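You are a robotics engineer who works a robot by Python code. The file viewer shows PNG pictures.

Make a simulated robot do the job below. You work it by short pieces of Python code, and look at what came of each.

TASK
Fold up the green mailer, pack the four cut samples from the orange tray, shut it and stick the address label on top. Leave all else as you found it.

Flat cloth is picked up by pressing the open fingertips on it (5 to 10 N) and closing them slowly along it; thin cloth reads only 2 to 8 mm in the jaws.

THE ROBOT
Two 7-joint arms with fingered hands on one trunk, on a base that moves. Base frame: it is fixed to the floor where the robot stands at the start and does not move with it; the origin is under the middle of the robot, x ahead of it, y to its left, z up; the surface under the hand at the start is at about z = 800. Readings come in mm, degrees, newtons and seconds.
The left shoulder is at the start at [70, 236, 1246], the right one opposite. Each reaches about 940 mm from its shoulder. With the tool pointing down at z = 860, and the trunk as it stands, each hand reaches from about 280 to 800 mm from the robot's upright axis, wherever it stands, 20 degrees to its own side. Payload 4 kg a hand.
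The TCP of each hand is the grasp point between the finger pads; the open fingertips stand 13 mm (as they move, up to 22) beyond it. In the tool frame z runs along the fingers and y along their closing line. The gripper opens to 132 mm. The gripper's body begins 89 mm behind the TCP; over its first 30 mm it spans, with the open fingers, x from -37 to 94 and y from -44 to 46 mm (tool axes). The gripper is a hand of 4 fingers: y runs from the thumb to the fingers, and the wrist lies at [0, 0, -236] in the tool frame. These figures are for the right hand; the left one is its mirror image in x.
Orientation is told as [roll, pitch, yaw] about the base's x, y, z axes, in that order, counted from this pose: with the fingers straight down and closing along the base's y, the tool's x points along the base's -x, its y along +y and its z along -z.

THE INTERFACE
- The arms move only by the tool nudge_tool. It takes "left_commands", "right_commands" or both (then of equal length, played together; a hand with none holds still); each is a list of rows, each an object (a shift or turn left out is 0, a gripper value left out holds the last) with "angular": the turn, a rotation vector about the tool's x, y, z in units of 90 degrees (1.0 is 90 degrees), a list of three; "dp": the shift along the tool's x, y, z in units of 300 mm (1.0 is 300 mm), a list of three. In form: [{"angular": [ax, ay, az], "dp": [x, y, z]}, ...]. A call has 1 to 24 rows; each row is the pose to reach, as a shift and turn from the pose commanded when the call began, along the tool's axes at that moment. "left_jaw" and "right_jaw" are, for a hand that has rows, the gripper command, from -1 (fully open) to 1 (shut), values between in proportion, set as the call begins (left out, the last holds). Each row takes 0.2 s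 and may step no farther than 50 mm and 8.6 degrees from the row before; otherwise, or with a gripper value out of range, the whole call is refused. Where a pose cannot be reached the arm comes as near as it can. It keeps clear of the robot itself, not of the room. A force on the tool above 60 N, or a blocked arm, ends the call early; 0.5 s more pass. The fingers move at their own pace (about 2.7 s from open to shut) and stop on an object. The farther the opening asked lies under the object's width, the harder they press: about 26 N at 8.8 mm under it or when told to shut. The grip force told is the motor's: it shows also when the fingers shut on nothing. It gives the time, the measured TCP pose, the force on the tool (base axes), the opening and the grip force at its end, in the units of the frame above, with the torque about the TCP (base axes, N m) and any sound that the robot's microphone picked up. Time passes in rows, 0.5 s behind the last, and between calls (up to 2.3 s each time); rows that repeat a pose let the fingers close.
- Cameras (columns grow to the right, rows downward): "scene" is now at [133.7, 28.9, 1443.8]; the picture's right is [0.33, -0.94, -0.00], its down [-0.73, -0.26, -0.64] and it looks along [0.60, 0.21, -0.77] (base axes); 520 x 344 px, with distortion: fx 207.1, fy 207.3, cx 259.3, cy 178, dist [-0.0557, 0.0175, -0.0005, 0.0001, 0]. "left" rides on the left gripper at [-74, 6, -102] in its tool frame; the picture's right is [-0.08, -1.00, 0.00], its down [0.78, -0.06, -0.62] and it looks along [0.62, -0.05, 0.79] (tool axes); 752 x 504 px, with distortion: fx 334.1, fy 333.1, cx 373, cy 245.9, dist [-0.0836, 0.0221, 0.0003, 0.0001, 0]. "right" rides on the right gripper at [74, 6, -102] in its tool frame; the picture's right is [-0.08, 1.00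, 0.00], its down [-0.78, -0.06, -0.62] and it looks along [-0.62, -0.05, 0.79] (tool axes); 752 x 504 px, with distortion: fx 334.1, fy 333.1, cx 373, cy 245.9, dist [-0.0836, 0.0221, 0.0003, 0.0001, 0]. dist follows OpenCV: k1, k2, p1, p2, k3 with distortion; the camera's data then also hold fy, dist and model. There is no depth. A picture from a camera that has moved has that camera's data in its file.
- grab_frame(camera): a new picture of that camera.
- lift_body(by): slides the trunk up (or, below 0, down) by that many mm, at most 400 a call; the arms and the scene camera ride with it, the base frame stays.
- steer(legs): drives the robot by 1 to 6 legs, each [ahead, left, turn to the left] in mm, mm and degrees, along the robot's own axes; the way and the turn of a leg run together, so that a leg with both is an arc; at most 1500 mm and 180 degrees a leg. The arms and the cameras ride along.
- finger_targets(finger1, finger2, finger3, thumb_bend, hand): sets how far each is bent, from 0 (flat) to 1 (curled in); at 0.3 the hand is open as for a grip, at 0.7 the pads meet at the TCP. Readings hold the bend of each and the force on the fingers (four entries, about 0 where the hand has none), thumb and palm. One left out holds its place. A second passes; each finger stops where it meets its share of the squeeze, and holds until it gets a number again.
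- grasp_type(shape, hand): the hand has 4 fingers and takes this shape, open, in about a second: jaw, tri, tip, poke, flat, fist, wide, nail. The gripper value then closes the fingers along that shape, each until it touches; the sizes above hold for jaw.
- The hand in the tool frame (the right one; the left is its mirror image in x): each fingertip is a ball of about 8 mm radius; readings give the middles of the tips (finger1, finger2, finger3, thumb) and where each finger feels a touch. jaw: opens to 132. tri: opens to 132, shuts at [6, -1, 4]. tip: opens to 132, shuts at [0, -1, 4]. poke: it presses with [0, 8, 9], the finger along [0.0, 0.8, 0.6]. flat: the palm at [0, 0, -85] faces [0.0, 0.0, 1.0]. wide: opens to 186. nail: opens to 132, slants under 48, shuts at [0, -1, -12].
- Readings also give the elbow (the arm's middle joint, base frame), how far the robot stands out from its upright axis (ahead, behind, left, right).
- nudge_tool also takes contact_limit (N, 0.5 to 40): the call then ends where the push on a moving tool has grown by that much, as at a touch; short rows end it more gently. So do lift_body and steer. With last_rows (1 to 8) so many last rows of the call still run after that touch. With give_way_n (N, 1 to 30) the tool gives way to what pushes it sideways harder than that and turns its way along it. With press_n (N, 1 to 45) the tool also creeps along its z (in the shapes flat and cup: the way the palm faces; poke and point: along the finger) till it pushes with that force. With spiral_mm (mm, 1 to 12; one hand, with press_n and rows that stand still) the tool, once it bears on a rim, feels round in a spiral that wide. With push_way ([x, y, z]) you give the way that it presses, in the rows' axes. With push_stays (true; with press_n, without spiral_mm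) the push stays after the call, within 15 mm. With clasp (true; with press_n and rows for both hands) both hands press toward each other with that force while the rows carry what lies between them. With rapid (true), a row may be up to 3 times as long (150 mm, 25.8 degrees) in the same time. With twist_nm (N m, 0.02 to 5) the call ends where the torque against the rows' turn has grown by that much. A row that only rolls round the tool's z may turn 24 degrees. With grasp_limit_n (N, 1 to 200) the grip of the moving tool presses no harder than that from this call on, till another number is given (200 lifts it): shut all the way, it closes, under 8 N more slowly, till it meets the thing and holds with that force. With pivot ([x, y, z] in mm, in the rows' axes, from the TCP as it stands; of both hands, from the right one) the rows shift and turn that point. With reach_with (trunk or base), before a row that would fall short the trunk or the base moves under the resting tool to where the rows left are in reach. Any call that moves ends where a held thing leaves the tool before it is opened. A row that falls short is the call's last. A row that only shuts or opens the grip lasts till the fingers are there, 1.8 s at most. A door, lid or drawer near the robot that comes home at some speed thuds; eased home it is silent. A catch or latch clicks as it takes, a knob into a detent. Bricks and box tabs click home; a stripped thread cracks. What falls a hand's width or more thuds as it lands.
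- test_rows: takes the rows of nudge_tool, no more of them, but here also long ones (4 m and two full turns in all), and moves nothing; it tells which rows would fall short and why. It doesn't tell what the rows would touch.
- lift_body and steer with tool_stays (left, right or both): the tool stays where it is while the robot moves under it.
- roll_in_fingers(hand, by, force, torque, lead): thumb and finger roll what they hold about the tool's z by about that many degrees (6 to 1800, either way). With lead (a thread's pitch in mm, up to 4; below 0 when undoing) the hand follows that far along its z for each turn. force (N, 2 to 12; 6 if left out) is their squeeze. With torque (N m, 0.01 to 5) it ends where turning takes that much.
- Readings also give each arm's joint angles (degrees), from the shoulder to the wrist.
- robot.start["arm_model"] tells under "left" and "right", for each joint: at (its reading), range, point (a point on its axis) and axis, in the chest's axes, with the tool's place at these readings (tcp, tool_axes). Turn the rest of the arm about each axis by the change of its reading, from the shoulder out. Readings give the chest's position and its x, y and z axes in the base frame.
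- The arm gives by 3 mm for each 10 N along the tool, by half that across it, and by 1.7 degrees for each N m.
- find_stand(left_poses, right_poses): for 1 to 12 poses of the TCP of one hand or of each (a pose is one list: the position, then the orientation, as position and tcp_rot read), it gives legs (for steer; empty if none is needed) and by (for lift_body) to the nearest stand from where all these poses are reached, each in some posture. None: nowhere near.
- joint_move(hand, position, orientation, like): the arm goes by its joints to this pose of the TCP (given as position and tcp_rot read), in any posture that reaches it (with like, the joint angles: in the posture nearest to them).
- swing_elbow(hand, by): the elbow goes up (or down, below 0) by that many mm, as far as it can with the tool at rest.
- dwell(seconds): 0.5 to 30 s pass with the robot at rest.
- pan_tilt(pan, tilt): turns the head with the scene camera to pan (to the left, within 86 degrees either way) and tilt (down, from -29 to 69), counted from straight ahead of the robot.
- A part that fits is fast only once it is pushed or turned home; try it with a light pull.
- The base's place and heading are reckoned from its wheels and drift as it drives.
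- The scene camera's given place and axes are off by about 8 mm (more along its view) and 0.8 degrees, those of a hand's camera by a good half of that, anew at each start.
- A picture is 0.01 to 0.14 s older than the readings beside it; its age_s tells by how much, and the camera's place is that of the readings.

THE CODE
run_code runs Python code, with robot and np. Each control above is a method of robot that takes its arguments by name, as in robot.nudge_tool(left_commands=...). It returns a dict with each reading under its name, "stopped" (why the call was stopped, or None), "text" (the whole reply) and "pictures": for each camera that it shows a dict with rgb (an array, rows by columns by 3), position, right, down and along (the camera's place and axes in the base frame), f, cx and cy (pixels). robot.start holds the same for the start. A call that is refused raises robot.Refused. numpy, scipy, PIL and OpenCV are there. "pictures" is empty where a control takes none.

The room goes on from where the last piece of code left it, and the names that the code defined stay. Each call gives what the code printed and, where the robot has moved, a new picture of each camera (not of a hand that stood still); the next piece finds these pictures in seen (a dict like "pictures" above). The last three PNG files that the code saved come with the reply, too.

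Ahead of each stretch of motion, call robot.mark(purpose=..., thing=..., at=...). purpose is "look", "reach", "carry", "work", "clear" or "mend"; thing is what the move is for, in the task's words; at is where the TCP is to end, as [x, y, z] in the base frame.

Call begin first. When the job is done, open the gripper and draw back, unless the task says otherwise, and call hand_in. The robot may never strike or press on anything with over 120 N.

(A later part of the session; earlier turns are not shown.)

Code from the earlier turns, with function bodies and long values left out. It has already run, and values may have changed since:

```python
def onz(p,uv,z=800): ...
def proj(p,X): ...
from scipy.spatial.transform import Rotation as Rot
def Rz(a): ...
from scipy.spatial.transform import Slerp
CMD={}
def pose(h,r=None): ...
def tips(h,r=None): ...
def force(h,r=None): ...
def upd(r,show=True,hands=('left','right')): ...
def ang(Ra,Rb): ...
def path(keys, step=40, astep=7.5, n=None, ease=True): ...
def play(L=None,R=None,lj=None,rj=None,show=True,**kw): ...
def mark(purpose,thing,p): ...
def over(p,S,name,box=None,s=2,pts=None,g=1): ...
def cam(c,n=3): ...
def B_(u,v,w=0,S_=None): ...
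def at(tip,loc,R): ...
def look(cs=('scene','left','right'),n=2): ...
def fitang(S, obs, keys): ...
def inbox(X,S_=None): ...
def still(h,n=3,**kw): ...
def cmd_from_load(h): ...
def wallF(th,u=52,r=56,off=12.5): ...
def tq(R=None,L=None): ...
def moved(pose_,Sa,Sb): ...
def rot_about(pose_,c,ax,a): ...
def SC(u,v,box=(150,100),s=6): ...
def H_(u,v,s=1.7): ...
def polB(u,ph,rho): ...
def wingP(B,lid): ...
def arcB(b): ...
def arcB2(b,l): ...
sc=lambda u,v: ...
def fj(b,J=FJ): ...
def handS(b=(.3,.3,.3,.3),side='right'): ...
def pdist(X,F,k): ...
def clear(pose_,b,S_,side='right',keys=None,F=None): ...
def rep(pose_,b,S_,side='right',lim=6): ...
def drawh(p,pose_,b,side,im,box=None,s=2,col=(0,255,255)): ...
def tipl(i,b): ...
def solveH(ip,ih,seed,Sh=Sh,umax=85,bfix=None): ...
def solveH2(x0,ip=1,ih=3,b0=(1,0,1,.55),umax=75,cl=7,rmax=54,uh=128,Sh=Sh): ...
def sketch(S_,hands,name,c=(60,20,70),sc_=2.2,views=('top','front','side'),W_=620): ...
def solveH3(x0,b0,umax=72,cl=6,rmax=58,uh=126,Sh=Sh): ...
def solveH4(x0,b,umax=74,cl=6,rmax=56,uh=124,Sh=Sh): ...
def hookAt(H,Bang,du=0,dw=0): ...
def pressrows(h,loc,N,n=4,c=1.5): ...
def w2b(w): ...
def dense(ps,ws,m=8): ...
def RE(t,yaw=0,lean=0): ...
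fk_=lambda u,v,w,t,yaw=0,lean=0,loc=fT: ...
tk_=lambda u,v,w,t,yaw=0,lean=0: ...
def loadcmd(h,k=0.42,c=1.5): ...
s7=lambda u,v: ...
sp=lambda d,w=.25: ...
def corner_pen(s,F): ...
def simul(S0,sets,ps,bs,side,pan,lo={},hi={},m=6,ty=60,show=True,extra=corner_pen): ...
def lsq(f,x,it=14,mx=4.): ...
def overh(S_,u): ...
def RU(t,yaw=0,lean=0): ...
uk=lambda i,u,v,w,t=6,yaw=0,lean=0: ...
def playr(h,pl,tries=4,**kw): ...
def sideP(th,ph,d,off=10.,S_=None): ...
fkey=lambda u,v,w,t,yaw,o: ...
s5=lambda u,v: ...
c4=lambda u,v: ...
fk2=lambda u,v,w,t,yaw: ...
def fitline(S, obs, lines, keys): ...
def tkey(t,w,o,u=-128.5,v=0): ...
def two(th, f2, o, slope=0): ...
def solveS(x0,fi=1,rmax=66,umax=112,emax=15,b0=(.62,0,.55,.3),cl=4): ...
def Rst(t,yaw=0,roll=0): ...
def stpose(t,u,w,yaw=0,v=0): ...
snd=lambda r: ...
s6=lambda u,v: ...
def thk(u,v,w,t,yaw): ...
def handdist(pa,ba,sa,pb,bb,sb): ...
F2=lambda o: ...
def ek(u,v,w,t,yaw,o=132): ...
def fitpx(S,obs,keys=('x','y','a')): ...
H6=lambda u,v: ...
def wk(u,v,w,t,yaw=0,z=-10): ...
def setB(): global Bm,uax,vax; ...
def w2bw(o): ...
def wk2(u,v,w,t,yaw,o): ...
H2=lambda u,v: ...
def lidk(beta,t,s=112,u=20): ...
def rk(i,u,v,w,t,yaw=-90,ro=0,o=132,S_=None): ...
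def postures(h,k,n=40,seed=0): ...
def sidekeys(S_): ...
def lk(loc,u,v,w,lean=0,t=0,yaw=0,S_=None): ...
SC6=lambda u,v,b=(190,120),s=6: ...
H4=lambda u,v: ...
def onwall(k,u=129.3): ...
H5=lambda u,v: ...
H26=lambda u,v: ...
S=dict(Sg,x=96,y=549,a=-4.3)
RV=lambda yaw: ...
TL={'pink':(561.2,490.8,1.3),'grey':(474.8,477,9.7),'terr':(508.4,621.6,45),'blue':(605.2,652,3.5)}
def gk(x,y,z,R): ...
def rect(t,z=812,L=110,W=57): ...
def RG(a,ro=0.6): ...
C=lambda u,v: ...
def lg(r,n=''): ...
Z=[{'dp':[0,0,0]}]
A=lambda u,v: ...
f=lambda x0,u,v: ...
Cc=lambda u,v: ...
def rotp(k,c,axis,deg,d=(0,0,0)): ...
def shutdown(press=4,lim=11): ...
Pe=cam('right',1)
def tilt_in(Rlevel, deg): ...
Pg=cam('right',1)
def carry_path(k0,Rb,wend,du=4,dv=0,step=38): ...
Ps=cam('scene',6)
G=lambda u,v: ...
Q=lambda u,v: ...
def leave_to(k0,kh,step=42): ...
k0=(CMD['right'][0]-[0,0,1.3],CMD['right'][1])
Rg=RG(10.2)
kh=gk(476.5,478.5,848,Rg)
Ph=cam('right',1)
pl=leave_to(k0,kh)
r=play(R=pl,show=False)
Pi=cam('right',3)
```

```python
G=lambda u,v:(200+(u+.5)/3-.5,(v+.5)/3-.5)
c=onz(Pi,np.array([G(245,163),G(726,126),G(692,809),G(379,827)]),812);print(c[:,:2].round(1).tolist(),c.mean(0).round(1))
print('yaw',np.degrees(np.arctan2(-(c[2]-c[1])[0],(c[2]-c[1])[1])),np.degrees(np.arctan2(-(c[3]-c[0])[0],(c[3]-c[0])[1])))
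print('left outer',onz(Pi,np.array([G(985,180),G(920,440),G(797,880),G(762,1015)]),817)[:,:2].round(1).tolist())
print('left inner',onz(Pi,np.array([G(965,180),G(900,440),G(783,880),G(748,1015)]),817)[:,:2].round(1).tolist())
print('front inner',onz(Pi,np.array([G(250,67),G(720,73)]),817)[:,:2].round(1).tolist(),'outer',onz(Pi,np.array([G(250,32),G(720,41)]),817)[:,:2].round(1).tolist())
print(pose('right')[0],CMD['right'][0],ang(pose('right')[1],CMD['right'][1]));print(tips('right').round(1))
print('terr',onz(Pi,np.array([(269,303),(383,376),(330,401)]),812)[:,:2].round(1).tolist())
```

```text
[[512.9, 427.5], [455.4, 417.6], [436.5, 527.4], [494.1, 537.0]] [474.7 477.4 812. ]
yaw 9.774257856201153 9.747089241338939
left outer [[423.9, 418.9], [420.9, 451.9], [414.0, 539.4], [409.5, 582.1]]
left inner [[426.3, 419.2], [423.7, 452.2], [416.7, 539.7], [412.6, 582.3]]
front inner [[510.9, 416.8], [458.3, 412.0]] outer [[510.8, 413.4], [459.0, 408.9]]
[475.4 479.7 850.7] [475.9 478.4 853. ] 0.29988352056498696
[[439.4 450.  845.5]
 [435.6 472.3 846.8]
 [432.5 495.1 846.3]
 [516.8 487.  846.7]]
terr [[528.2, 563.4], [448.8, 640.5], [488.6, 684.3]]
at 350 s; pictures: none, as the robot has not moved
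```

```python
def prop(x,y,a,sgn,gap,thing):
    # sgn +1: the camera-side end goes onto the rim; gap: from that end to the rim's inner side
    pm=pose('right');e=Rz(a)@np.array([0,-1.*sgn,0]);ax=np.cross(e,[0,0,1.]);c=np.array([x,y,804.])-56*e
    k0=(pm[0],CMD['right'][1]);T=gap+15;s4=max(0,min(7,gap-6))
    seq=[(0.6,1,0),(2.2,2,0),(4.6,3,s4*.3),(6.8,3,s4),(7.5,3,s4+.25*(T-s4)),(7.5,3,s4+.68*(T-s4)),(7.5,1.5,T-1),(7.5,-1.5,T)]
    pl=[rotp(k0,c,ax,al,e*s+[0,0,h]) for al,h,s in seq]
    mark('work',thing,pl[-1][0])
    r=play(R=pl,show=False);lg(r,'prop');return r
def regrip(a,sgn,thing):
    CMD['right']=loadcmd('right',k=.3);pm=pose('right');e=Rz(a)@np.array([0,-1.*sgn,0])
    R5=tilt_in(RG(a),5*sgn);mid=pm[0]+pm[1]@np.array([0,-1.5,5])
    kd=gk(mid[0]+3.5*e[0],mid[1]+3.5*e[1],815.5,R5)
    mark('reach',thing,kd[0])
    r=play(R=[pm]+path([pm,kd],n=3,ease=False),rj=1-2*65/186,show=False);lg(r,'down');print(tips('right').round(1))
    assert force('right')[2]<6
    r=robot.nudge_tool(right_commands=Z*2,right_jaw=1,grasp_limit_n=18);upd(r,False);lg(r,'shut');return r
def deep(r):
    tc=r.get('right_touch');tp=np.array(r['right_fingertips'])
    return bool(tc and all(t is not None for t in tc) and np.max(np.array(tc)[:,2]-tp[:,2])<2.6)
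CMD['right']=pose('right')
a=9.75;R=RG(a);x,y=480.,478.3
mark('reach','grey cut sample',gk(x,y,812,R)[0])
pl=[gk(476,477.8,z,R) for z in (838,828,821)]+[gk(476.6,477.9,817,R),gk(478.5,478.1,814.3,R),gk(x,y,812.7,R)]
r=play(R=pl,show=False);lg(r,'down');print(tips('right').round(1))
assert force('right')[2]<7 and tips('right')[:,2].max()<815
r=shutdown()
r=prop(x,y,a,1,9,'grey cut sample')
Pe=cam('right',1);over(Pe,None,'a.png',None,1,g=0.8)
```

```text
down t 351.4 None w 64.9 g 0.0 ff [0.1, 0.2, 0.3, 0.1, 0.0, 0.0] F [-0.8 -0.3  1.2] z 819.7 touch None tips [[40.7, 5.8], [40.5, 4.5], [41.5, 4.8], [-42.0, 3.4]]
[[444.  447.6 814.2]
 [440.5 469.9 815.4]
 [435.7 493.  815.1]
 [522.  483.2 816.1]]
Traceback (most recent call last):
  File "code228", line 25, in <module>
    assert force('right')[2]<7 and tips('right')[:,2].max()<815
           ^^^^^^^^^^^^^^^^^^^^^^^^^^^^^^^^^^^^^^^^^^^^^^^^^^^^
AssertionError
at 351 s; pictures: scene, right
```

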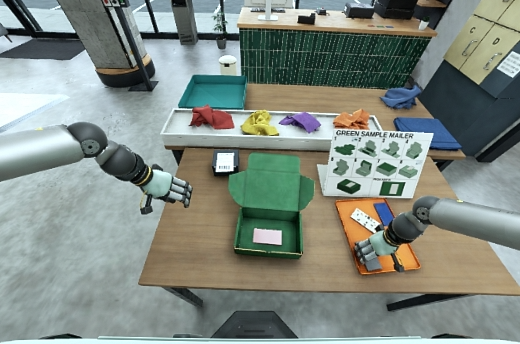

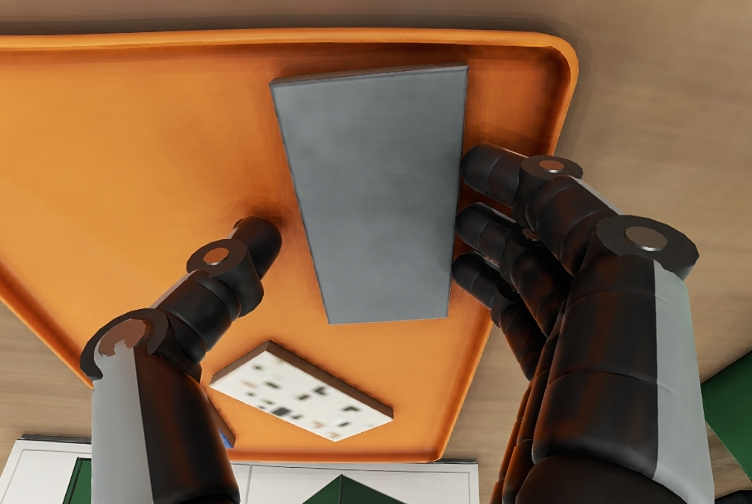

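```python
def shutdown(press=4,lim=11.5):
    c=CMD['right']
    r=robot.nudge_tool(right_commands=Z*3,press_n=press);upd(r,False);lg(r,'press')
    assert force('right')[2]>1.5
    r=robot.nudge_tool(right_commands=Z*3,right_jaw=1,grasp_limit_n=lim,press_n=press);upd(r,False);lg(r,'shut')
    CMD['right']=(np.array([c[0][0],c[0][1],818.2-0.3*force('right')[2]]),c[1]);return r
def prop(x,y,a,sgn,gap,thing):
    e=Rz(a)@np.array([0,-1.*sgn,0]);ax=np.cross(e,[0,0,1.]);c=np.array([x,y,804.])-56*e
    k0=(np.array([*CMD['right'][0][:2],818.2]),CMD['right'][1]);T=gap+15;s4=max(0,min(7,gap-6))
    seq=[(0.6,1,0),(2.2,2,0),(4.6,3,s4*.3),(6.8,3,s4),(7.5,3,s4+.25*(T-s4)),(7.5,3,s4+.68*(T-s4)),(7.5,1.5,T-1),(7.5,-1,T)]
    pl=[rotp(k0,c,ax,al,e*s+[0,0,h]) for al,h,s in seq]
    mark('work',thing,pl[-1][0])
    r=play(R=pl,show=False);lg(r,'prop');return r
def regrip(a,sgn,thing):
    pm=CMD['right'];e=Rz(a)@np.array([0,-1.*sgn,0])
    R5=tilt_in(RG(a),5*sgn);mid=pm[0]+pm[1]@np.array([0,-1.2,5])
    kd=gk(mid[0]+3.5*e[0],mid[1]+3.5*e[1],815.5,R5)
    mark('reach',thing,kd[0])
    r=play(R=[pm]+path([pm,kd],n=2,ease=False),rj=1-2*65/186,show=False);lg(r,'down');print(tips('right').round(1))
    assert force('right')[2]<6
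    r=robot.nudge_tool(right_commands=Z*2,right_jaw=1,grasp_limit_n=18);upd(r,False);lg(r,'shut');return r
mark('work','grey cut sample',CMD['right'][0]-[0,0,1])
r=shutdown()
r=prop(x,y,a,1,9,'grey cut sample')
Pe=cam('right',1);over(Pe,None,'a.png',None,1,g=0.8)
```

```text
press t 352.2 None w 65.0 g 0.0 ff [0.2, 2.9, 0.9, 0.1, 0.7, 0.0] F [-0.8 -0.5  5.2] z 818.1 touch [None, [-0.1, 40.5, 13.1], [-23.2, 40.4, 12.0], [-0.8, -47.0, 13.9]] tips [[40.7, 5.8], [40.5, 4.5], [41.5, 4.8], [-42.0, 3.4]]
shut t 353.3 None w 54.7 g 11.3 ff [1.1, 4.5, 0.6, 0.1, 3.1, 0.0] F [-0.5 -0.1  5. ] z 818.6 touch [[23.1, 29.6, 8.8], [0.7, 33.7, 11.5], [-23.7, 27.4, 6.1], [-0.3, -33.2, 7.7]] tips [[35.0, 5.0], [35.3, 5.2], [34.5, 4.5], [-37.3, 4.5]]
prop t 354.8 stopped in row 6 (right hand): the held thing left the tool; the commanded pose is now the measured one w 33.4 g 7.1 ff [0.0, 0.0, 0.2, 0.0, 0.1, 0.1] F [ 0.4 -0.1  0.7] z 827.2 touch None tips [[23.0, 4.3], [24.7, 4.3], [24.2, 5.9], [-22.2, 1.6]]
at 355 s; pictures: scene, right, a.png
```

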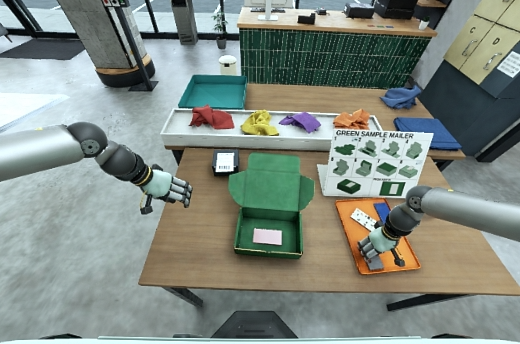

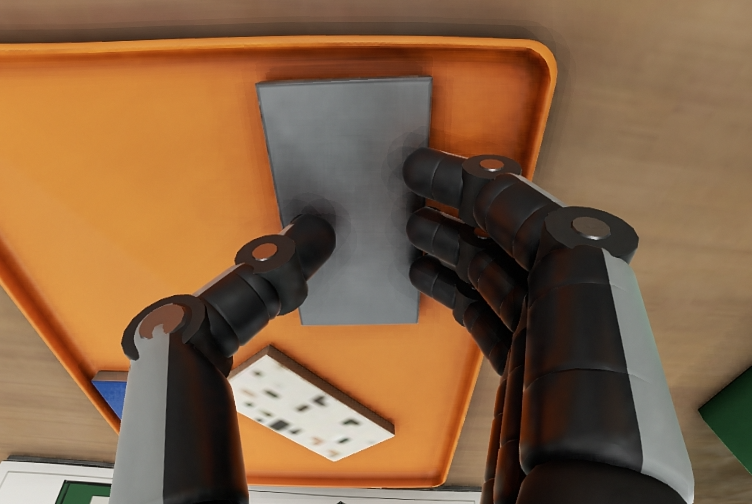

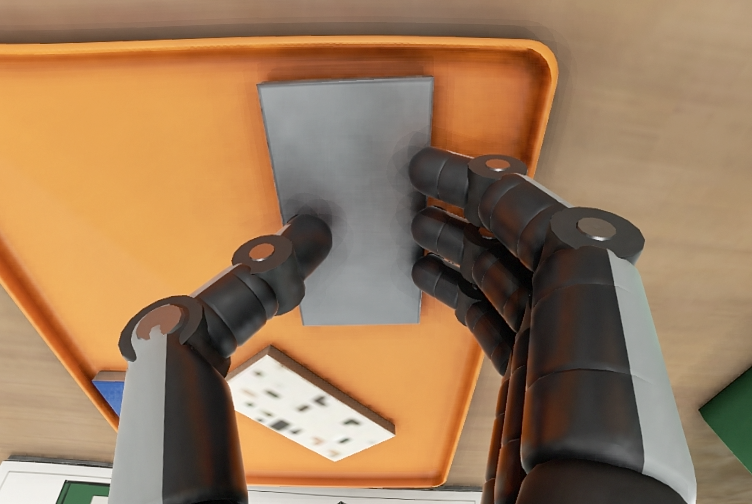

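```python
Pi=cam('right',3);over(Pi,None,'b.png',(200,0,600,340),3,g=0.8)
print(pose('right')[0],CMD['right'][0]);print(tips('right').round(1))
```

```text
[478.8 476.9 827.2] [478.8 476.9 827.2]
[[460.1 449.7 825.6]
 [454.6 471.9 823.2]
 [451.2 494.9 819.1]
 [500.7 480.8 825.4]]
at 357 s; pictures: b.png
```

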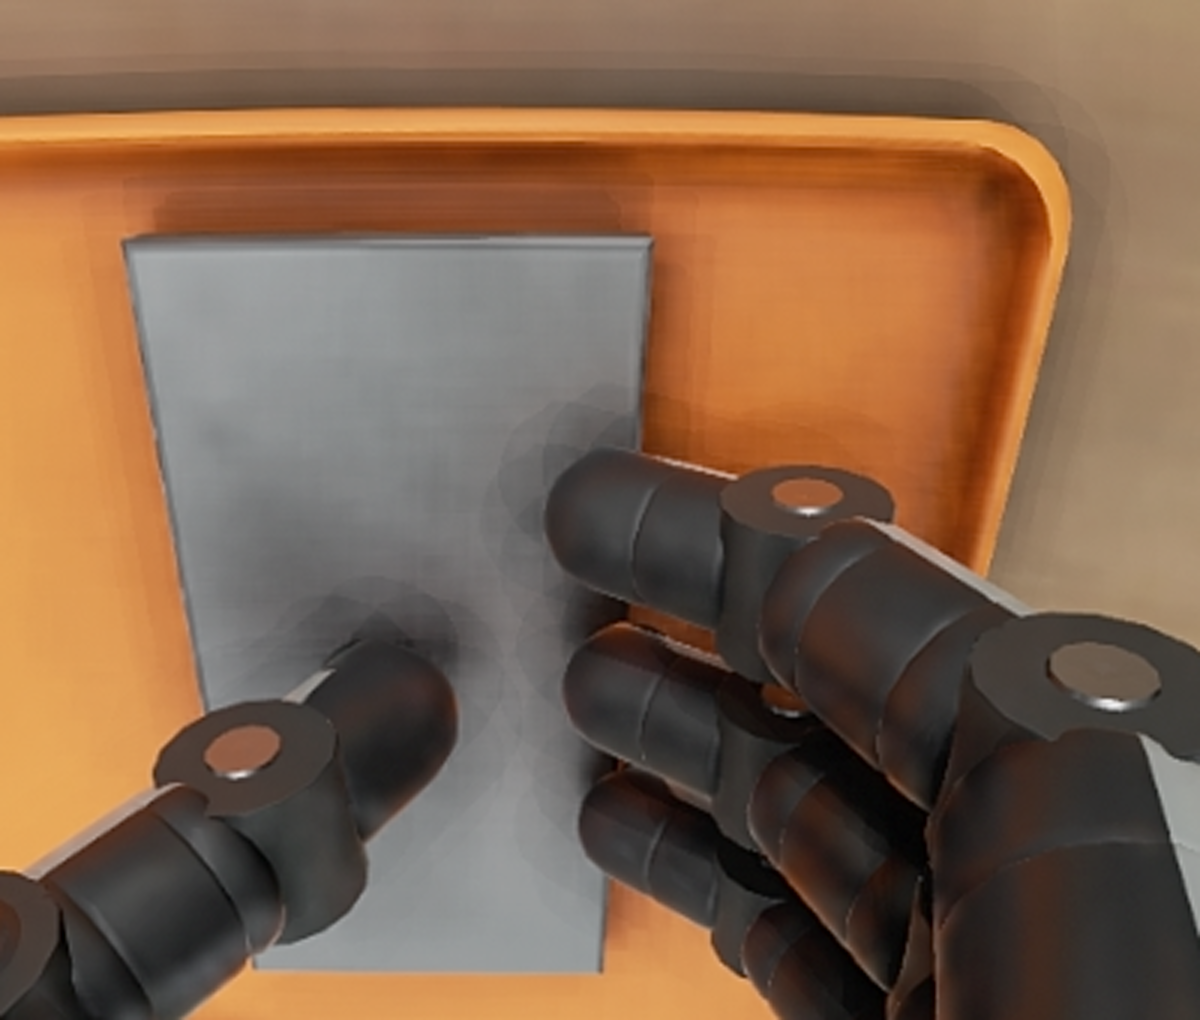

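```python
def tilefit(p,pts,z=812):
    c=onz(p,np.array(pts),z);d=(c[2]-c[1])+(c[3]-c[0]);print(c[:,:2].round(1).tolist());return (*c.mean(0)[:2].round(1),round(np.degrees(np.arctan2(-d[0],d[1])),1))
print(tilefit(Pi,[G(122,240),G(655,237),G(603,973),G(254,969)]))
print('front inner',onz(Pi,np.array([G(125,143),G(650,138)]),817)[:,:2].round(1).tolist(),'outer',onz(Pi,np.array([G(125,113),G(650,110)]),817)[:,:2].round(1).tolist())
print('left inner',onz(Pi,np.array([G(1050,260),G(975,560)]),817)[:,:2].round(1).tolist())
```

```text
[[527.8, 428.0], [468.7, 422.9], [459.6, 535.4], [518.5, 539.7]]
(np.float64(493.7), np.float64(481.5), np.float64(4.7))
front inner [[524.9, 418.0], [471.3, 413.3]] outer [[524.6, 415.2], [471.7, 410.8]]
left inner [[426.0, 420.1], [423.4, 455.2]]
at 357 s; pictures: none, as the robot has not moved
```

```python
def shutdown(lim=16,press=14):
    c=CMD['right']
    r=robot.nudge_tool(right_commands=Z*2,press_n=2.5);upd(r,False);lg(r,'press')
    r=robot.nudge_tool(right_commands=Z*3,right_jaw=1,grasp_limit_n=lim,press_n=2.5);upd(r,False);lg(r,'shut')
    r=robot.nudge_tool(right_commands=Z*3,press_n=press);upd(r,False);lg(r,'seat')
    CMD['right']=(np.array([c[0][0],c[0][1],818.0-0.3*force('right')[2]]),c[1]);return r
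TL['grey']=(493.7,481.5,4.7);x,y,a=TL['grey'];R=RG(a)
k0=CMD['right']
mark('mend','grey cut sample',gk(x,y,813,R)[0])
pl=path([k0,(k0[0]+[3,0,4],k0[1]),gk(x,y,826,R)],n=5)+[gk(x,y,z,R) for z in (822,817,813.8)]
r=play(R=pl,rj=1-2*67/186,show=False);lg(r,'down');print(tips('right').round(1))
assert force('right')[2]<7 and tips('right')[:,2].max()<817.5
r=shutdown()
Pb=cam('right',1);over(Pb,None,'a.png',(235,130,515,330),4,g=0.6)
```

```text
down t 359.6 None w 66.9 g 0.1 ff [0.0, 0.0, 0.0, 0.0, 0.0, 0.1] F [ 0.2 -0.8  0.6] z 818.3 touch None tips [[40.8, 4.8], [41.2, 5.1], [41.0, 4.9], [-43.0, 3.9]]
[[454.4 453.2 813.9]
 [452.1 476.8 813.6]
 [450.5 499.7 813.8]
 [536.1 483.  814. ]]
press t 360.1 None w 66.7 g 0.1 ff [0.0, 0.0, 0.4, 0.1, 1.9, 0.0] F [-0.7  0.4  2.2] z 818.0 touch [None, None, None, [1.1, -47.8, 14.2]] tips [[40.8, 4.8], [41.2, 5.1], [41.0, 4.9], [-43.0, 3.9]]
shut t 361.2 None w 54.2 g 15.9 ff [1.4, 1.4, 1.3, 0.1, 6.2, 0.0] F [ 0.2 -0.4  1. ] z 818.0 touch [[22.8, 27.0, 6.0], [-0.4, 26.7, 6.5], [-24.1, 28.2, 7.5], [0.2, -34.8, 9.0]] tips [[33.9, 4.6], [33.6, 5.2], [33.5, 4.9], [-37.6, 3.4]]
seat t 362.0 None w 52.5 g 15.9 ff [7.0, 7.1, 7.1, 0.0, 18.9, 0.0] F [ 1.8 -1.  14.4] z 818.9 touch [[23.4, 29.6, 9.2], [0.3, 28.4, 8.0], [-23.5, 29.1, 9.7], [-0.5, -31.8, 6.6]] tips [[33.6, 5.3], [32.9, 5.0], [33.0, 5.5], [-37.1, 2.6]]
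at 362 s; pictures: scene, right, a.png
```

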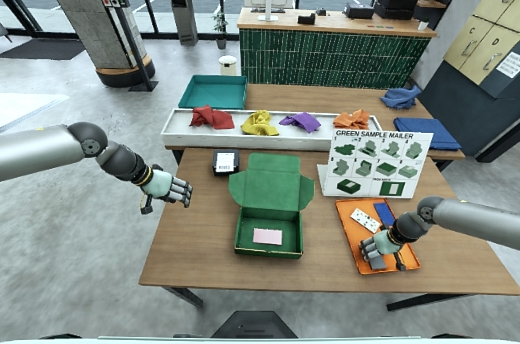

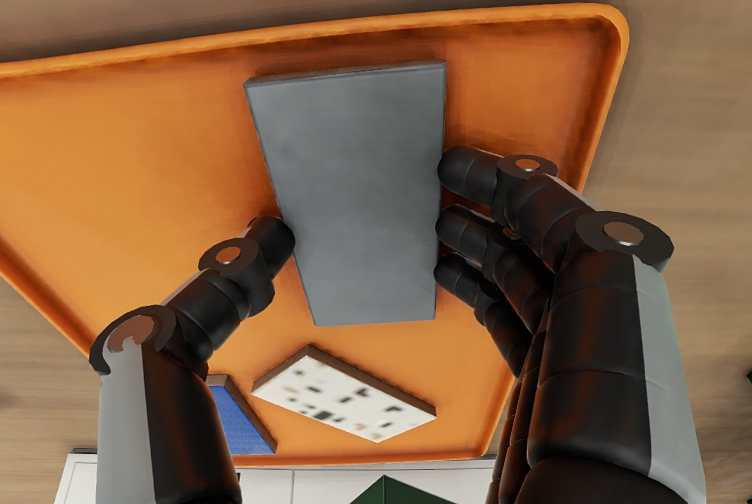

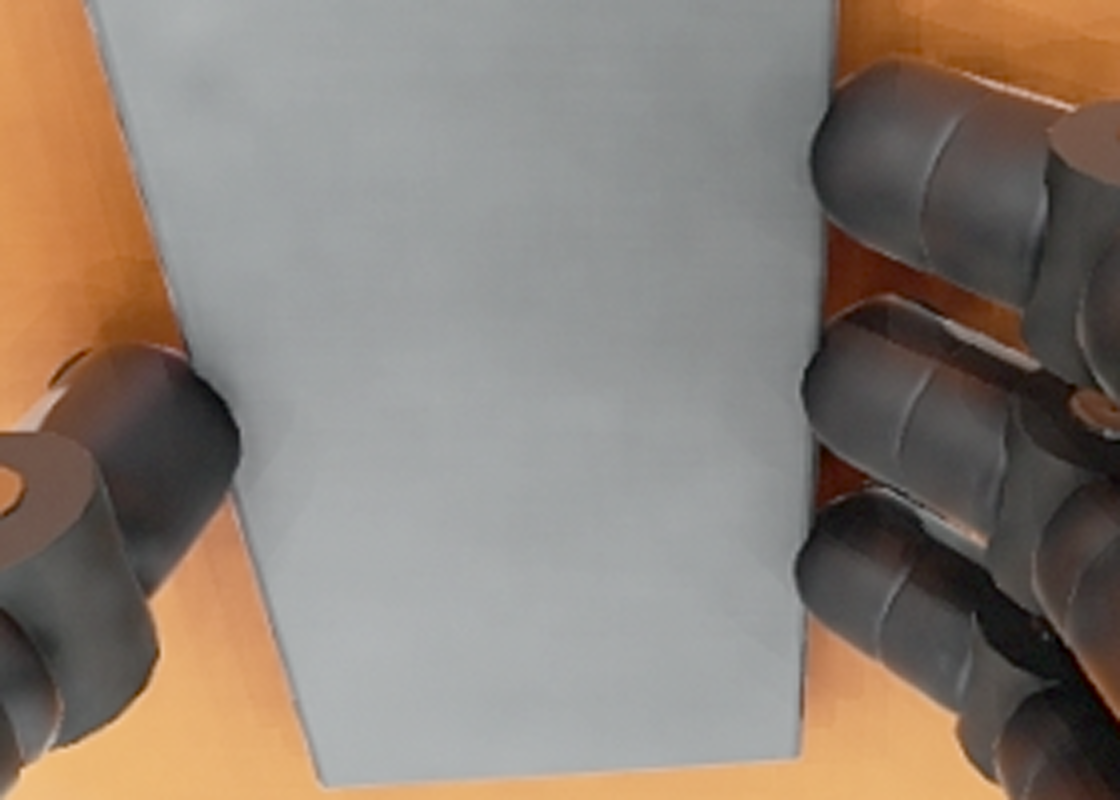

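```python
r=prop(x,y,a,1,10,'grey cut sample')
Pe=cam('right',1);over(Pe,None,'a.png',(235,30,515,340),3,g=0.7)
```

```text
prop t 363.5 stopped in row 6 (right hand): the held thing left the tool; the commanded pose is now the measured one w 21.8 g 7.0 ff [0.0, 0.0, 2.4, 0.0, 0.0, 0.0] F [-0.9  0.   2.9] z 827.7 touch [None, None, [-19.2, 13.2, 12.6], None] tips [[13.7, 3.5], [13.0, 2.6], [14.2, 2.6], [-11.4, -1.4]]
at 364 s; pictures: scene, right, a.png
```

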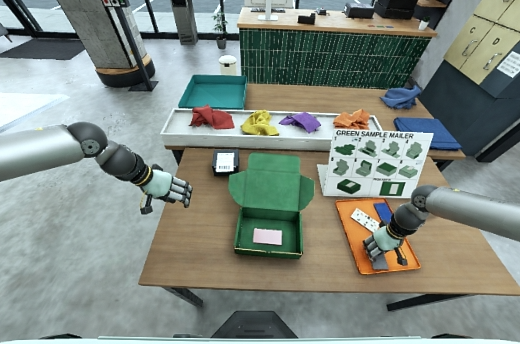

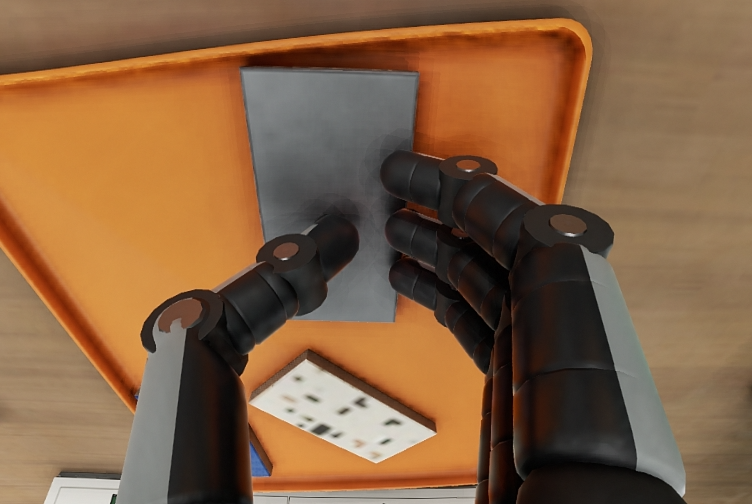

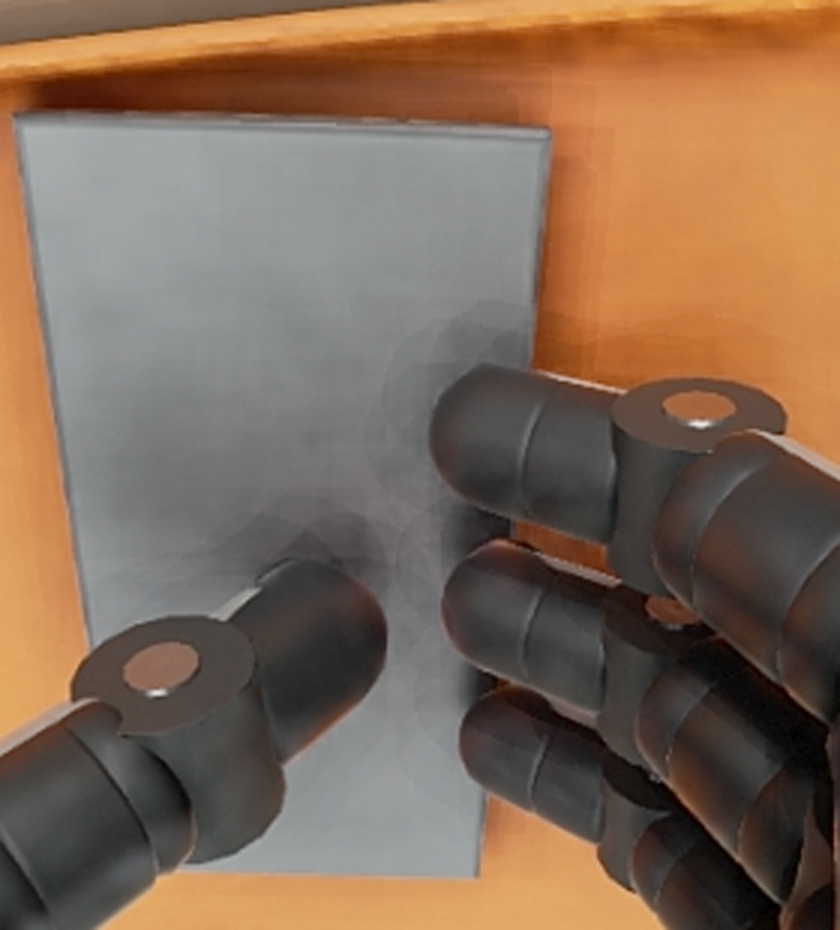

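```python
Pi=cam('right',3);over(Pi,None,'b.png',(200,0,600,340),3,g=0.8)
print(pose('right')[0],CMD['right'][0]);print(tips('right').round(1))
A3=lambda u,v:(235+(u+.5)/3-.5,30+(v+.5)/3-.5)
print(onz(Pe,np.array([A3(15,115),A3(552,128),A3(480,878),A3(88,640)]),812)[:,:2].round(1).tolist())
```

```text
[493.9 478.5 827.7] [493.9 478.5 827.7]
[[482.1 455.  826.9]
 [480.9 477.6 825.2]
 [477.9 499.9 822.7]
 [505.3 479.1 829. ]]
[[536.8, 423.3], [478.5, 424.8], [481.9, 536.7], [539.2, 490.4]]
at 364 s; pictures: b.png
```

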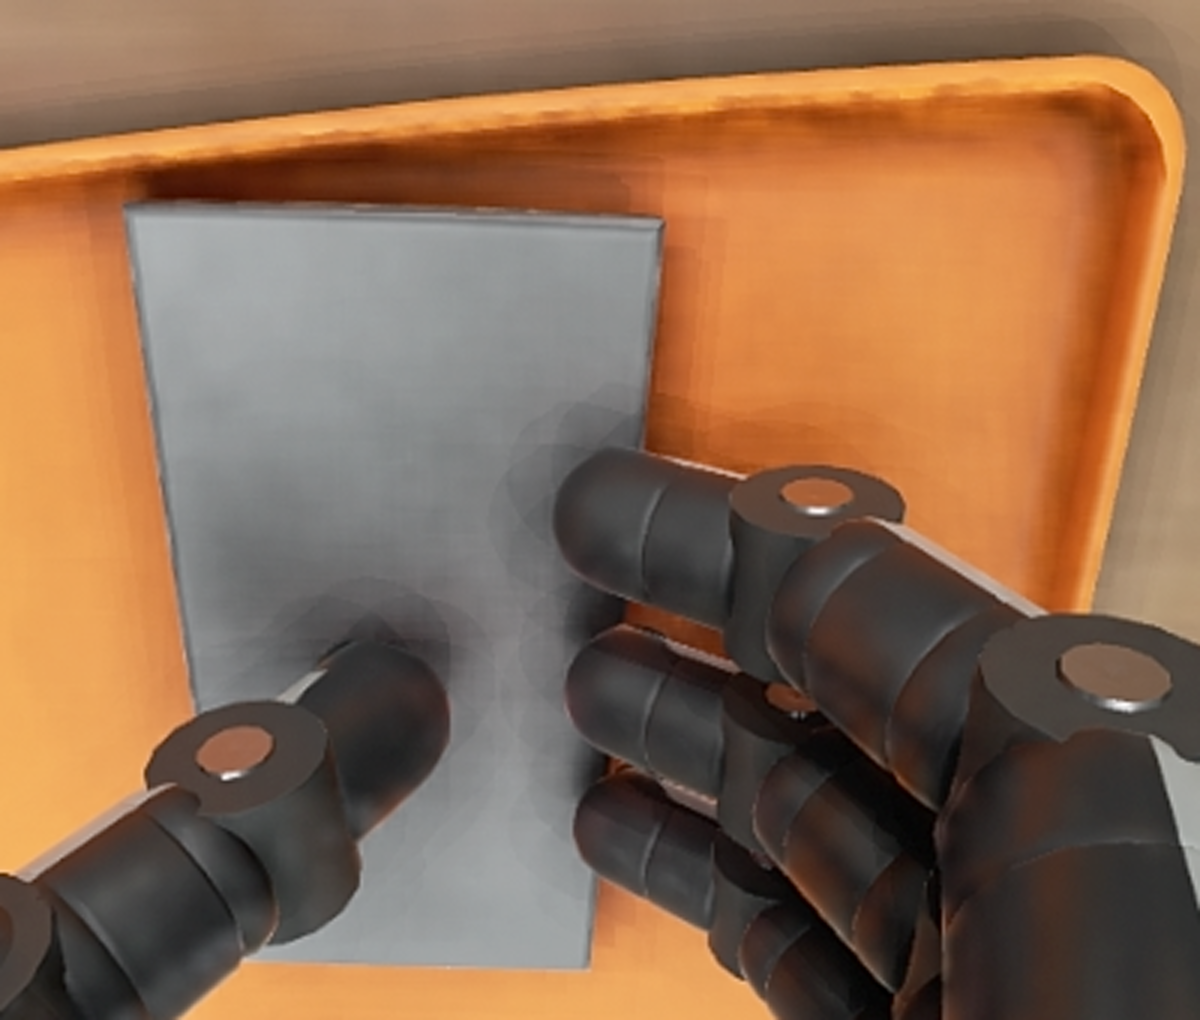

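```python
x,y,a=509.3,480,-1.8;R=RG(a)
k0=CMD['right']
mark('mend','grey cut sample',gk(490,500,814,R)[0])
pl=path([k0,(k0[0]+[3,0,4],k0[1]),gk(x,y,826,R)],n=5)+[gk(x,y,z,R) for z in (822,817,814.3)]
r=play(R=pl,rj=1-2*68/186,show=False);lg(r,'down');print(tips('right').round(1))
assert force('right')[2]<7 and tips('right')[:,2].max()<817.5
k1=CMD['right'];k2=gk(490,500,814.3,RG(4.7))
r=play(R=[k1]*2+path([k1,gk(500,486,814.3,RG(1)),k2],n=5),rj=1-2*51/186,grasp_limit_n=8,show=False);lg(r,'drag')
Pi=cam('right',2);over(Pi,None,'b.png',(200,0,600,400),2.5,g=0.8)
```

```text
down t 366.1 None w 67.4 g 0.1 ff [0.0, 0.2, 0.0, 0.1, 0.3, 0.0] F [0.2 0.2 0.5] z 818.1 touch [None, None, None, [2.6, -49.4, 13.6]] tips [[41.8, 4.9], [41.5, 5.4], [42.1, 4.7], [-42.8, 3.7]]
[[465.9 458.7 813.6]
 [466.9 481.6 813.1]
 [467.  504.7 813.9]
 [551.2 478.9 814. ]]
drag t 368.0 None w 53.4 g 6.9 ff [2.7, 2.5, 2.6, 0.0, 7.4, 0.0] F [-0.3  0.3  1.5] z 818.4 touch [[23.5, 29.5, 6.9], [-0.3, 29.2, 6.2], [-22.7, 27.8, 5.7], [-0.3, -30.2, 5.7]] tips [[34.9, 4.4], [34.6, 5.1], [34.0, 5.4], [-36.3, 2.8]]
at 368 s; pictures: scene, right, b.png
```

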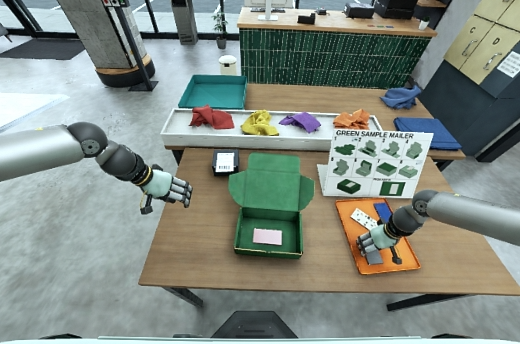

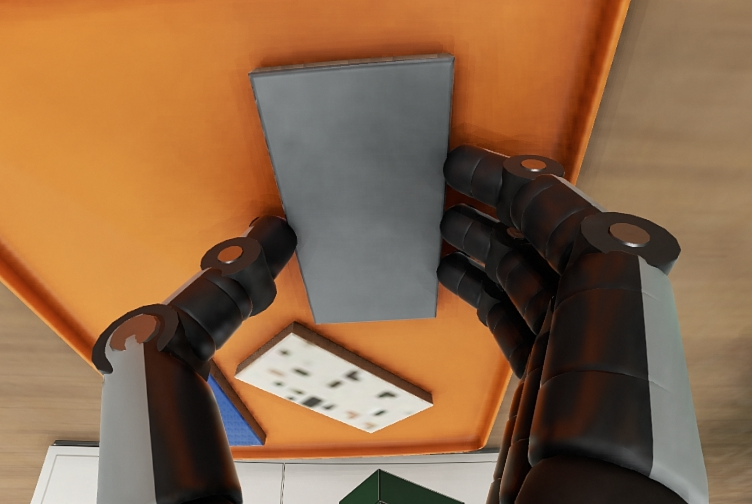

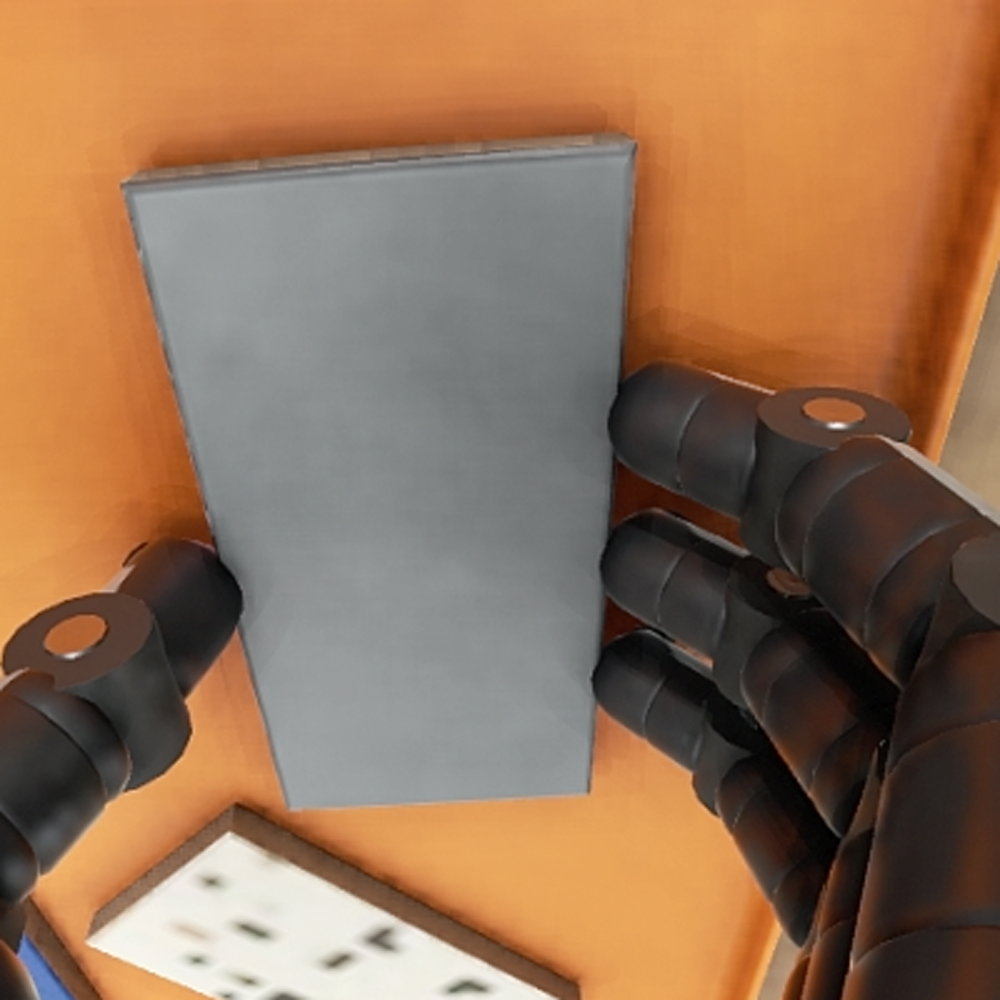

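```python
G2=lambda u,v:(200+(u+.5)/2.5-.5,(v+.5)/2.5-.5)
t=tilefit(Pi,[G2(121,184),G2(638,141),G2(590,793),G2(288,809)]);print(t,pose('right')[0],CMD['right'][0])
x,y,a=490.3,500.3,4.7
if abs(t[0]-x)<4 and abs(t[1]-y)<5: y=(t[1]-pose('right')[0][1]+CMD['right'][0][1]+t[1])/2
print(x,y)
k0=CMD['right'];R0=RV(a);R1=RV(a+90)
ku=np.array([x,y,836.])
pl=[k0,(k0[0]+[0,0,7],k0[1]),(ku,R0)]+[(ku,RV(a+d)) for d in (10,27,47,67,82,90)]+[gk(x,y,z,R1) for z in (824,818,814.3)]
print(tq(R=pl))
mark('reach','grey cut sample',pl[-1][0])
r=play(R=pl,rj=1-2*120/186,show=False);lg(r,'down');print(tips('right').round(1))
Pi=cam('right',2);over(Pi,None,'b.png',(120,0,680,400),2,g=0.8)
```

```text
[[522.8, 445.3], [465.0, 440.9], [457.2, 550.8], [514.8, 554.8]]
(np.float64(490.0), np.float64(497.9), np.float64(4.1)) [489.5 500.2 818.4] [489.4 499.9 819.3]
490.3 497.75597309130455
every row is in reach
down t 372.7 None w 119.3 g 0.0 ff [0.0, 0.0, 0.0, 0.0, 0.0, 0.0] F [ 0.   0.2 -0.1] z 817.8 touch None tips [[68.6, 5.4], [67.9, 5.8], [68.9, 4.9], [-69.9, 4.1]]
[[518.1 431.6 812.4]
 [495.4 430.6 812.1]
 [472.4 427.8 813.1]
 [485.1 568.  813.6]]
at 373 s; pictures: scene, right, b.png
```

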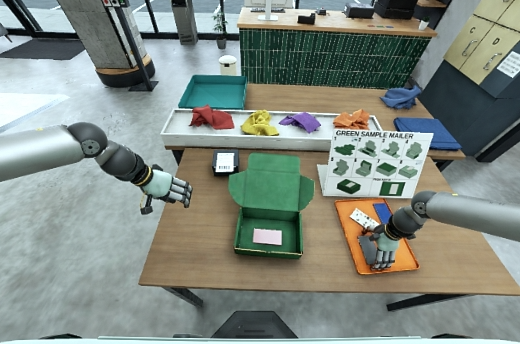

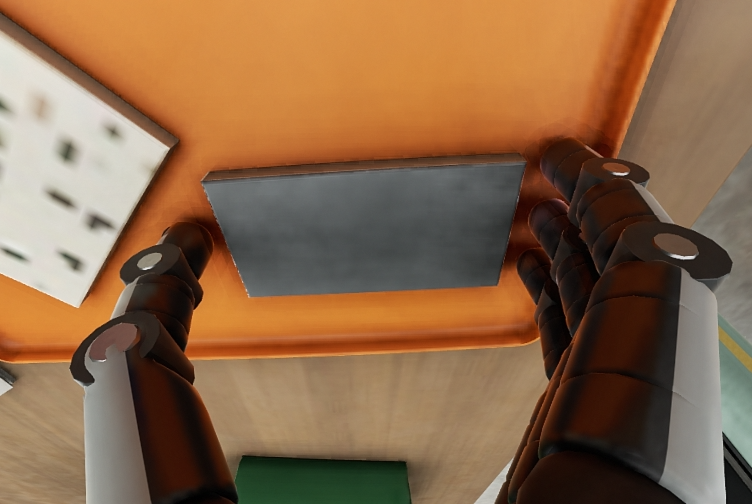

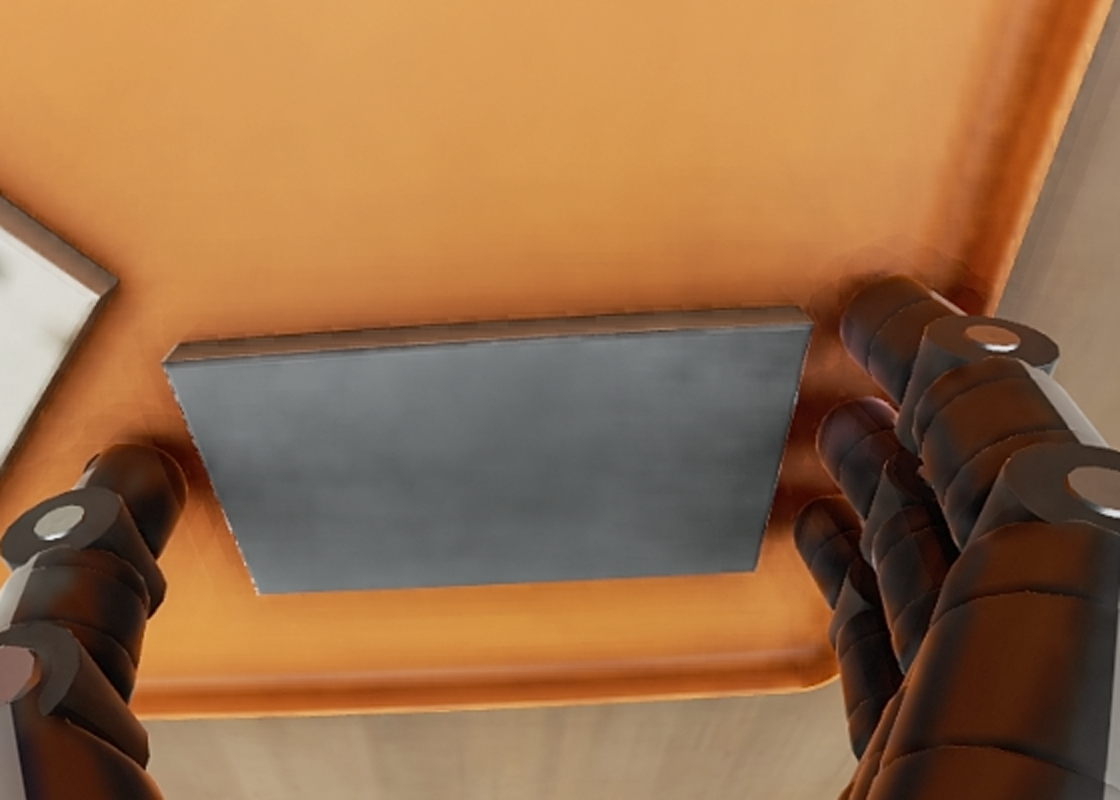

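```python
def shutL(lim=11,press=5):
    c=CMD['right']
    r=robot.nudge_tool(right_commands=Z*2,press_n=2.5);upd(r,False);lg(r,'press')
    r=robot.nudge_tool(right_commands=Z*5,right_jaw=1,grasp_limit_n=lim,press_n=2.5);upd(r,False);lg(r,'shut')
    r=robot.nudge_tool(right_commands=Z*2,press_n=press);upd(r,False);lg(r,'seat')
    CMD['right']=(np.array([c[0][0],c[0][1],pose('right')[0][2]-0.3*force('right')[2]]),c[1]);return r
mark('work','grey cut sample',CMD['right'][0]-[0,0,2])
r=shutL(11,7)
k0=CMD['right']
mark('carry','grey cut sample',k0[0]+[0,0,10])
r=play(R=[(k0[0]+[0,0,d],k0[1]) for d in (2.5,5.5,10)],show=False);lg(r,'lift')
Pj=cam('right',1)
```

```text
press t 373.5 None w 119.3 g 0.1 ff [0.4, 0.1, 0.1, 0.0, 0.6, 0.0] F [1.2 0.4 1.6] z 816.7 touch [None, None, None, [-0.9, -69.9, 11.8]] tips [[68.6, 5.4], [67.9, 5.8], [68.9, 4.9], [-69.9, 4.1]]
shut t 375.0 None w 102.3 g 11.0 ff [4.2, 4.2, 4.4, 0.0, 11.0, 0.1] F [-0.7 -0.3  2.4] z 817.6 touch [[22.6, 54.1, 5.3], [0.7, 54.0, 6.2], [-23.0, 56.1, 8.2], [0.7, -58.6, 4.7]] tips [[58.8, 5.5], [58.2, 5.8], [58.8, 4.4], [-63.5, 3.9]]
seat t 375.6 None w 102.0 g 11.1 ff [5.1, 5.0, 5.9, 0.1, 11.3, 0.1] F [ 0.6 -0.9  7. ] z 817.4 touch [[22.9, 55.1, 7.8], [-0.3, 55.2, 7.2], [-21.5, 57.4, 9.5], [-0.3, -57.9, 4.1]] tips [[58.8, 5.5], [58.2, 5.8], [58.8, 4.4], [-63.5, 3.9]]
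lift t 376.7 None w 101.5 g 11.3 ff [3.7, 3.7, 3.6, 0.1, 10.1, 0.0] F [ 0.5  0.5 -1.7] z 825.2 touch [[23.2, 52.0, 5.1], [0.0, 51.9, 5.8], [-22.6, 52.2, 5.1], [0.2, -58.0, 5.9]] tips [[57.9, 5.1], [58.2, 5.8], [58.8, 4.4], [-65.5, 4.1]]
at 377 s; pictures: scene, right
```

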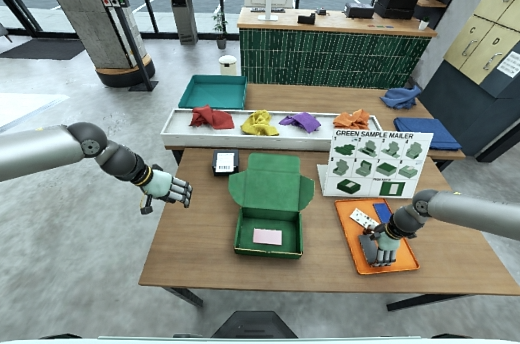

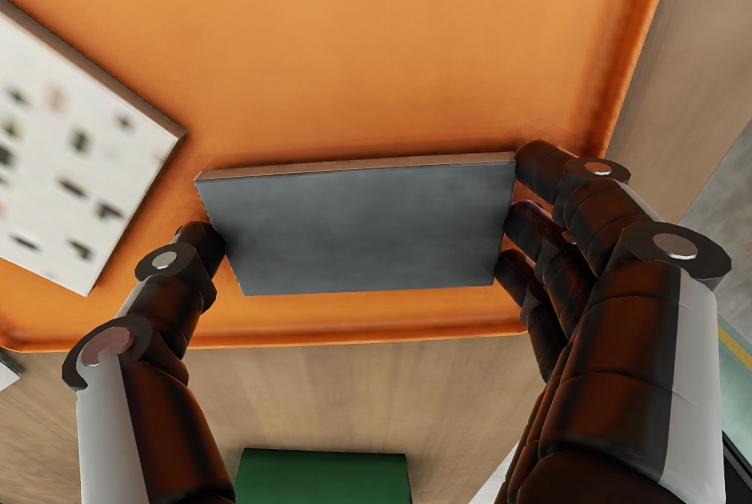

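```python
def edgepos(p,cols,r0,r1):
    g=p['rgb'].astype(float);d=g[...,0]-g[...,2];out=[]
    for c in cols:
        v=d[r0:r1,c-6:c+7].mean(1);dv=np.abs(np.diff(v));i=dv.argmax();w=dv[max(i-2,0):i+3];out.append(round(r0+(np.arange(max(i-2,0),max(i-2,0)+len(w))*w).sum()/w.sum(),2))
    return out
print(edgepos(Pj,(260,370,480),275,310))
for i in range(2):
    r=robot.grab_frame(camera='right');Pk=cam('right',1);print(edgepos(Pk,(260,370,480),275,310))
r=robot.dwell(seconds=1.5);upd(r,False);lg(r,'dwell')
Pk=cam('right',1);print(edgepos(Pk,(260,370,480),275,310))
```

```text
[np.float64(294.62), np.float64(290.22), np.float64(285.2)]
[np.float64(294.62), np.float64(290.23), np.float64(285.2)]
[np.float64(294.62), np.float64(290.22), np.float64(285.21)]
dwell t 378.2 None w 101.5 g 11.0 ff [3.7, 3.7, 3.6, 0.0, 10.2, 0.0] F [-0.1  0.6 -0.9] z 825.0 touch [[23.0, 52.6, 4.9], [-0.1, 51.6, 4.5], [-22.9, 51.6, 5.7], [0.0, -57.7, 6.7]] tips [[57.9, 5.1], [58.2, 5.8], [58.8, 4.4], [-65.5, 4.1]]
[np.float64(294.61), np.float64(290.21), np.float64(285.22)]
at 378 s; pictures: scene
```

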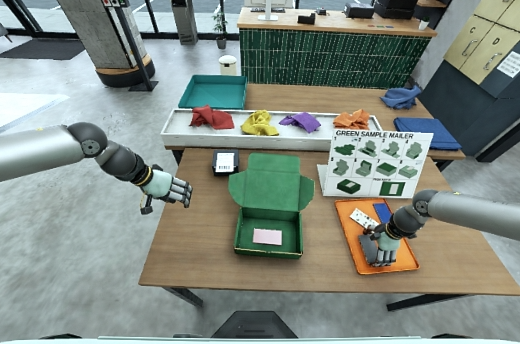

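```python
c=onz(Ph,np.array([(251,93),(451,76),(435,319),(319,326)]),811.5);pc=c.mean(0);print(c.round(1).tolist(),inbox(pc,S).round(1))
def carryL(n,thing,yc=-3):
    k0=CMD['right'];Rb=RV(S['a']);zt=803.5+8*n+13.7
    ke=at([pc[0],pc[1],zt],[0,yc,0],Rb);ke[0][2]=zt;du,dv,wend=inbox(ke[0],S)
    sl=Slerp([0,1],Rot.from_matrix([k0[1],Rb]));Q=lambda t:sl(t).as_matrix()
    pe=B_(125+du,dv,126);d=pe-k0[0];d[2]=0;d/=np.linalg.norm(d)
    k1=(k0[0]+12*d+[0,0,20],Q(.1))
    e0=edgepos(cam('right',1),(260,370,480),275,310)
    mark('carry',thing,ke[0])
    r=play(R=path([k0,k1],n=3,ease=False),show=False);lg(r,'start')
    e1=edgepos(cam('right',1),(260,370,480),275,310);print(e0,e1)
    assert not r['stopped'] and np.median(np.abs(np.subtract(e0,e1)))<0.35
    p1=k1[0]+0.3*(pe-k1[0]);p1[2]=900
    keys=[k1,(p1,Q(.42)),(pe,Q(.88)),(B_(22+du,dv,114),Rb),(B_(du,dv,82),Rb),(B_(du,dv,wend+10),Rb)]
    pl=path(keys,step=30)+[(B_(du,dv,wend+4),Rb),(B_(du,dv,wend+1),Rb)]
    print(len(pl),tq(R=pl))
    for q in pl:
        s=rep(q,(w2bw(104),)*4,S,'right',lim=8)
        if s: print(inbox(q[0],S).round(),s)
    r=play(R=pl,show=False);lg(r,'placed');return r
r=carryL(1,'grey cut sample')
```

```text
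[[153.6, 576.0, 811.5], [149.3, 517.7, 811.5], [37.8, 525.8, 811.5], [41.4, 584.0, 811.5]] [-0.6  1.8  8. ]
start t 379.1 None w 101.5 g 11.0 ff [3.7, 3.7, 3.5, 0.0, 10.0, 0.0] F [-0.1  0.4 -1.2] z 843.9 touch [[23.5, 52.1, 6.2], [0.1, 52.1, 5.2], [-23.1, 52.6, 4.9], [0.2, -57.7, 5.8]] tips [[57.9, 5.1], [58.2, 5.8], [58.8, 4.4], [-65.5, 4.1]]
[np.float64(294.61), np.float64(290.2), np.float64(285.21)] [np.float64(294.32), np.float64(290.28), np.float64(285.22)]
19 every row is in reach
placed t 383.0 stopped in row 18 (right hand): the held thing left the tool; the commanded pose is now the measured one w 80.8 g 0.1 ff [0.1, 0.0, 0.0, 0.0, 0.1, 0.1] F [-0.  -0.1 -0.4] z 863.8 touch None tips [[45.5, 5.0], [45.9, 5.0], [45.7, 6.2], [-53.1, 4.0]]
at 383 s; pictures: scene, right
```

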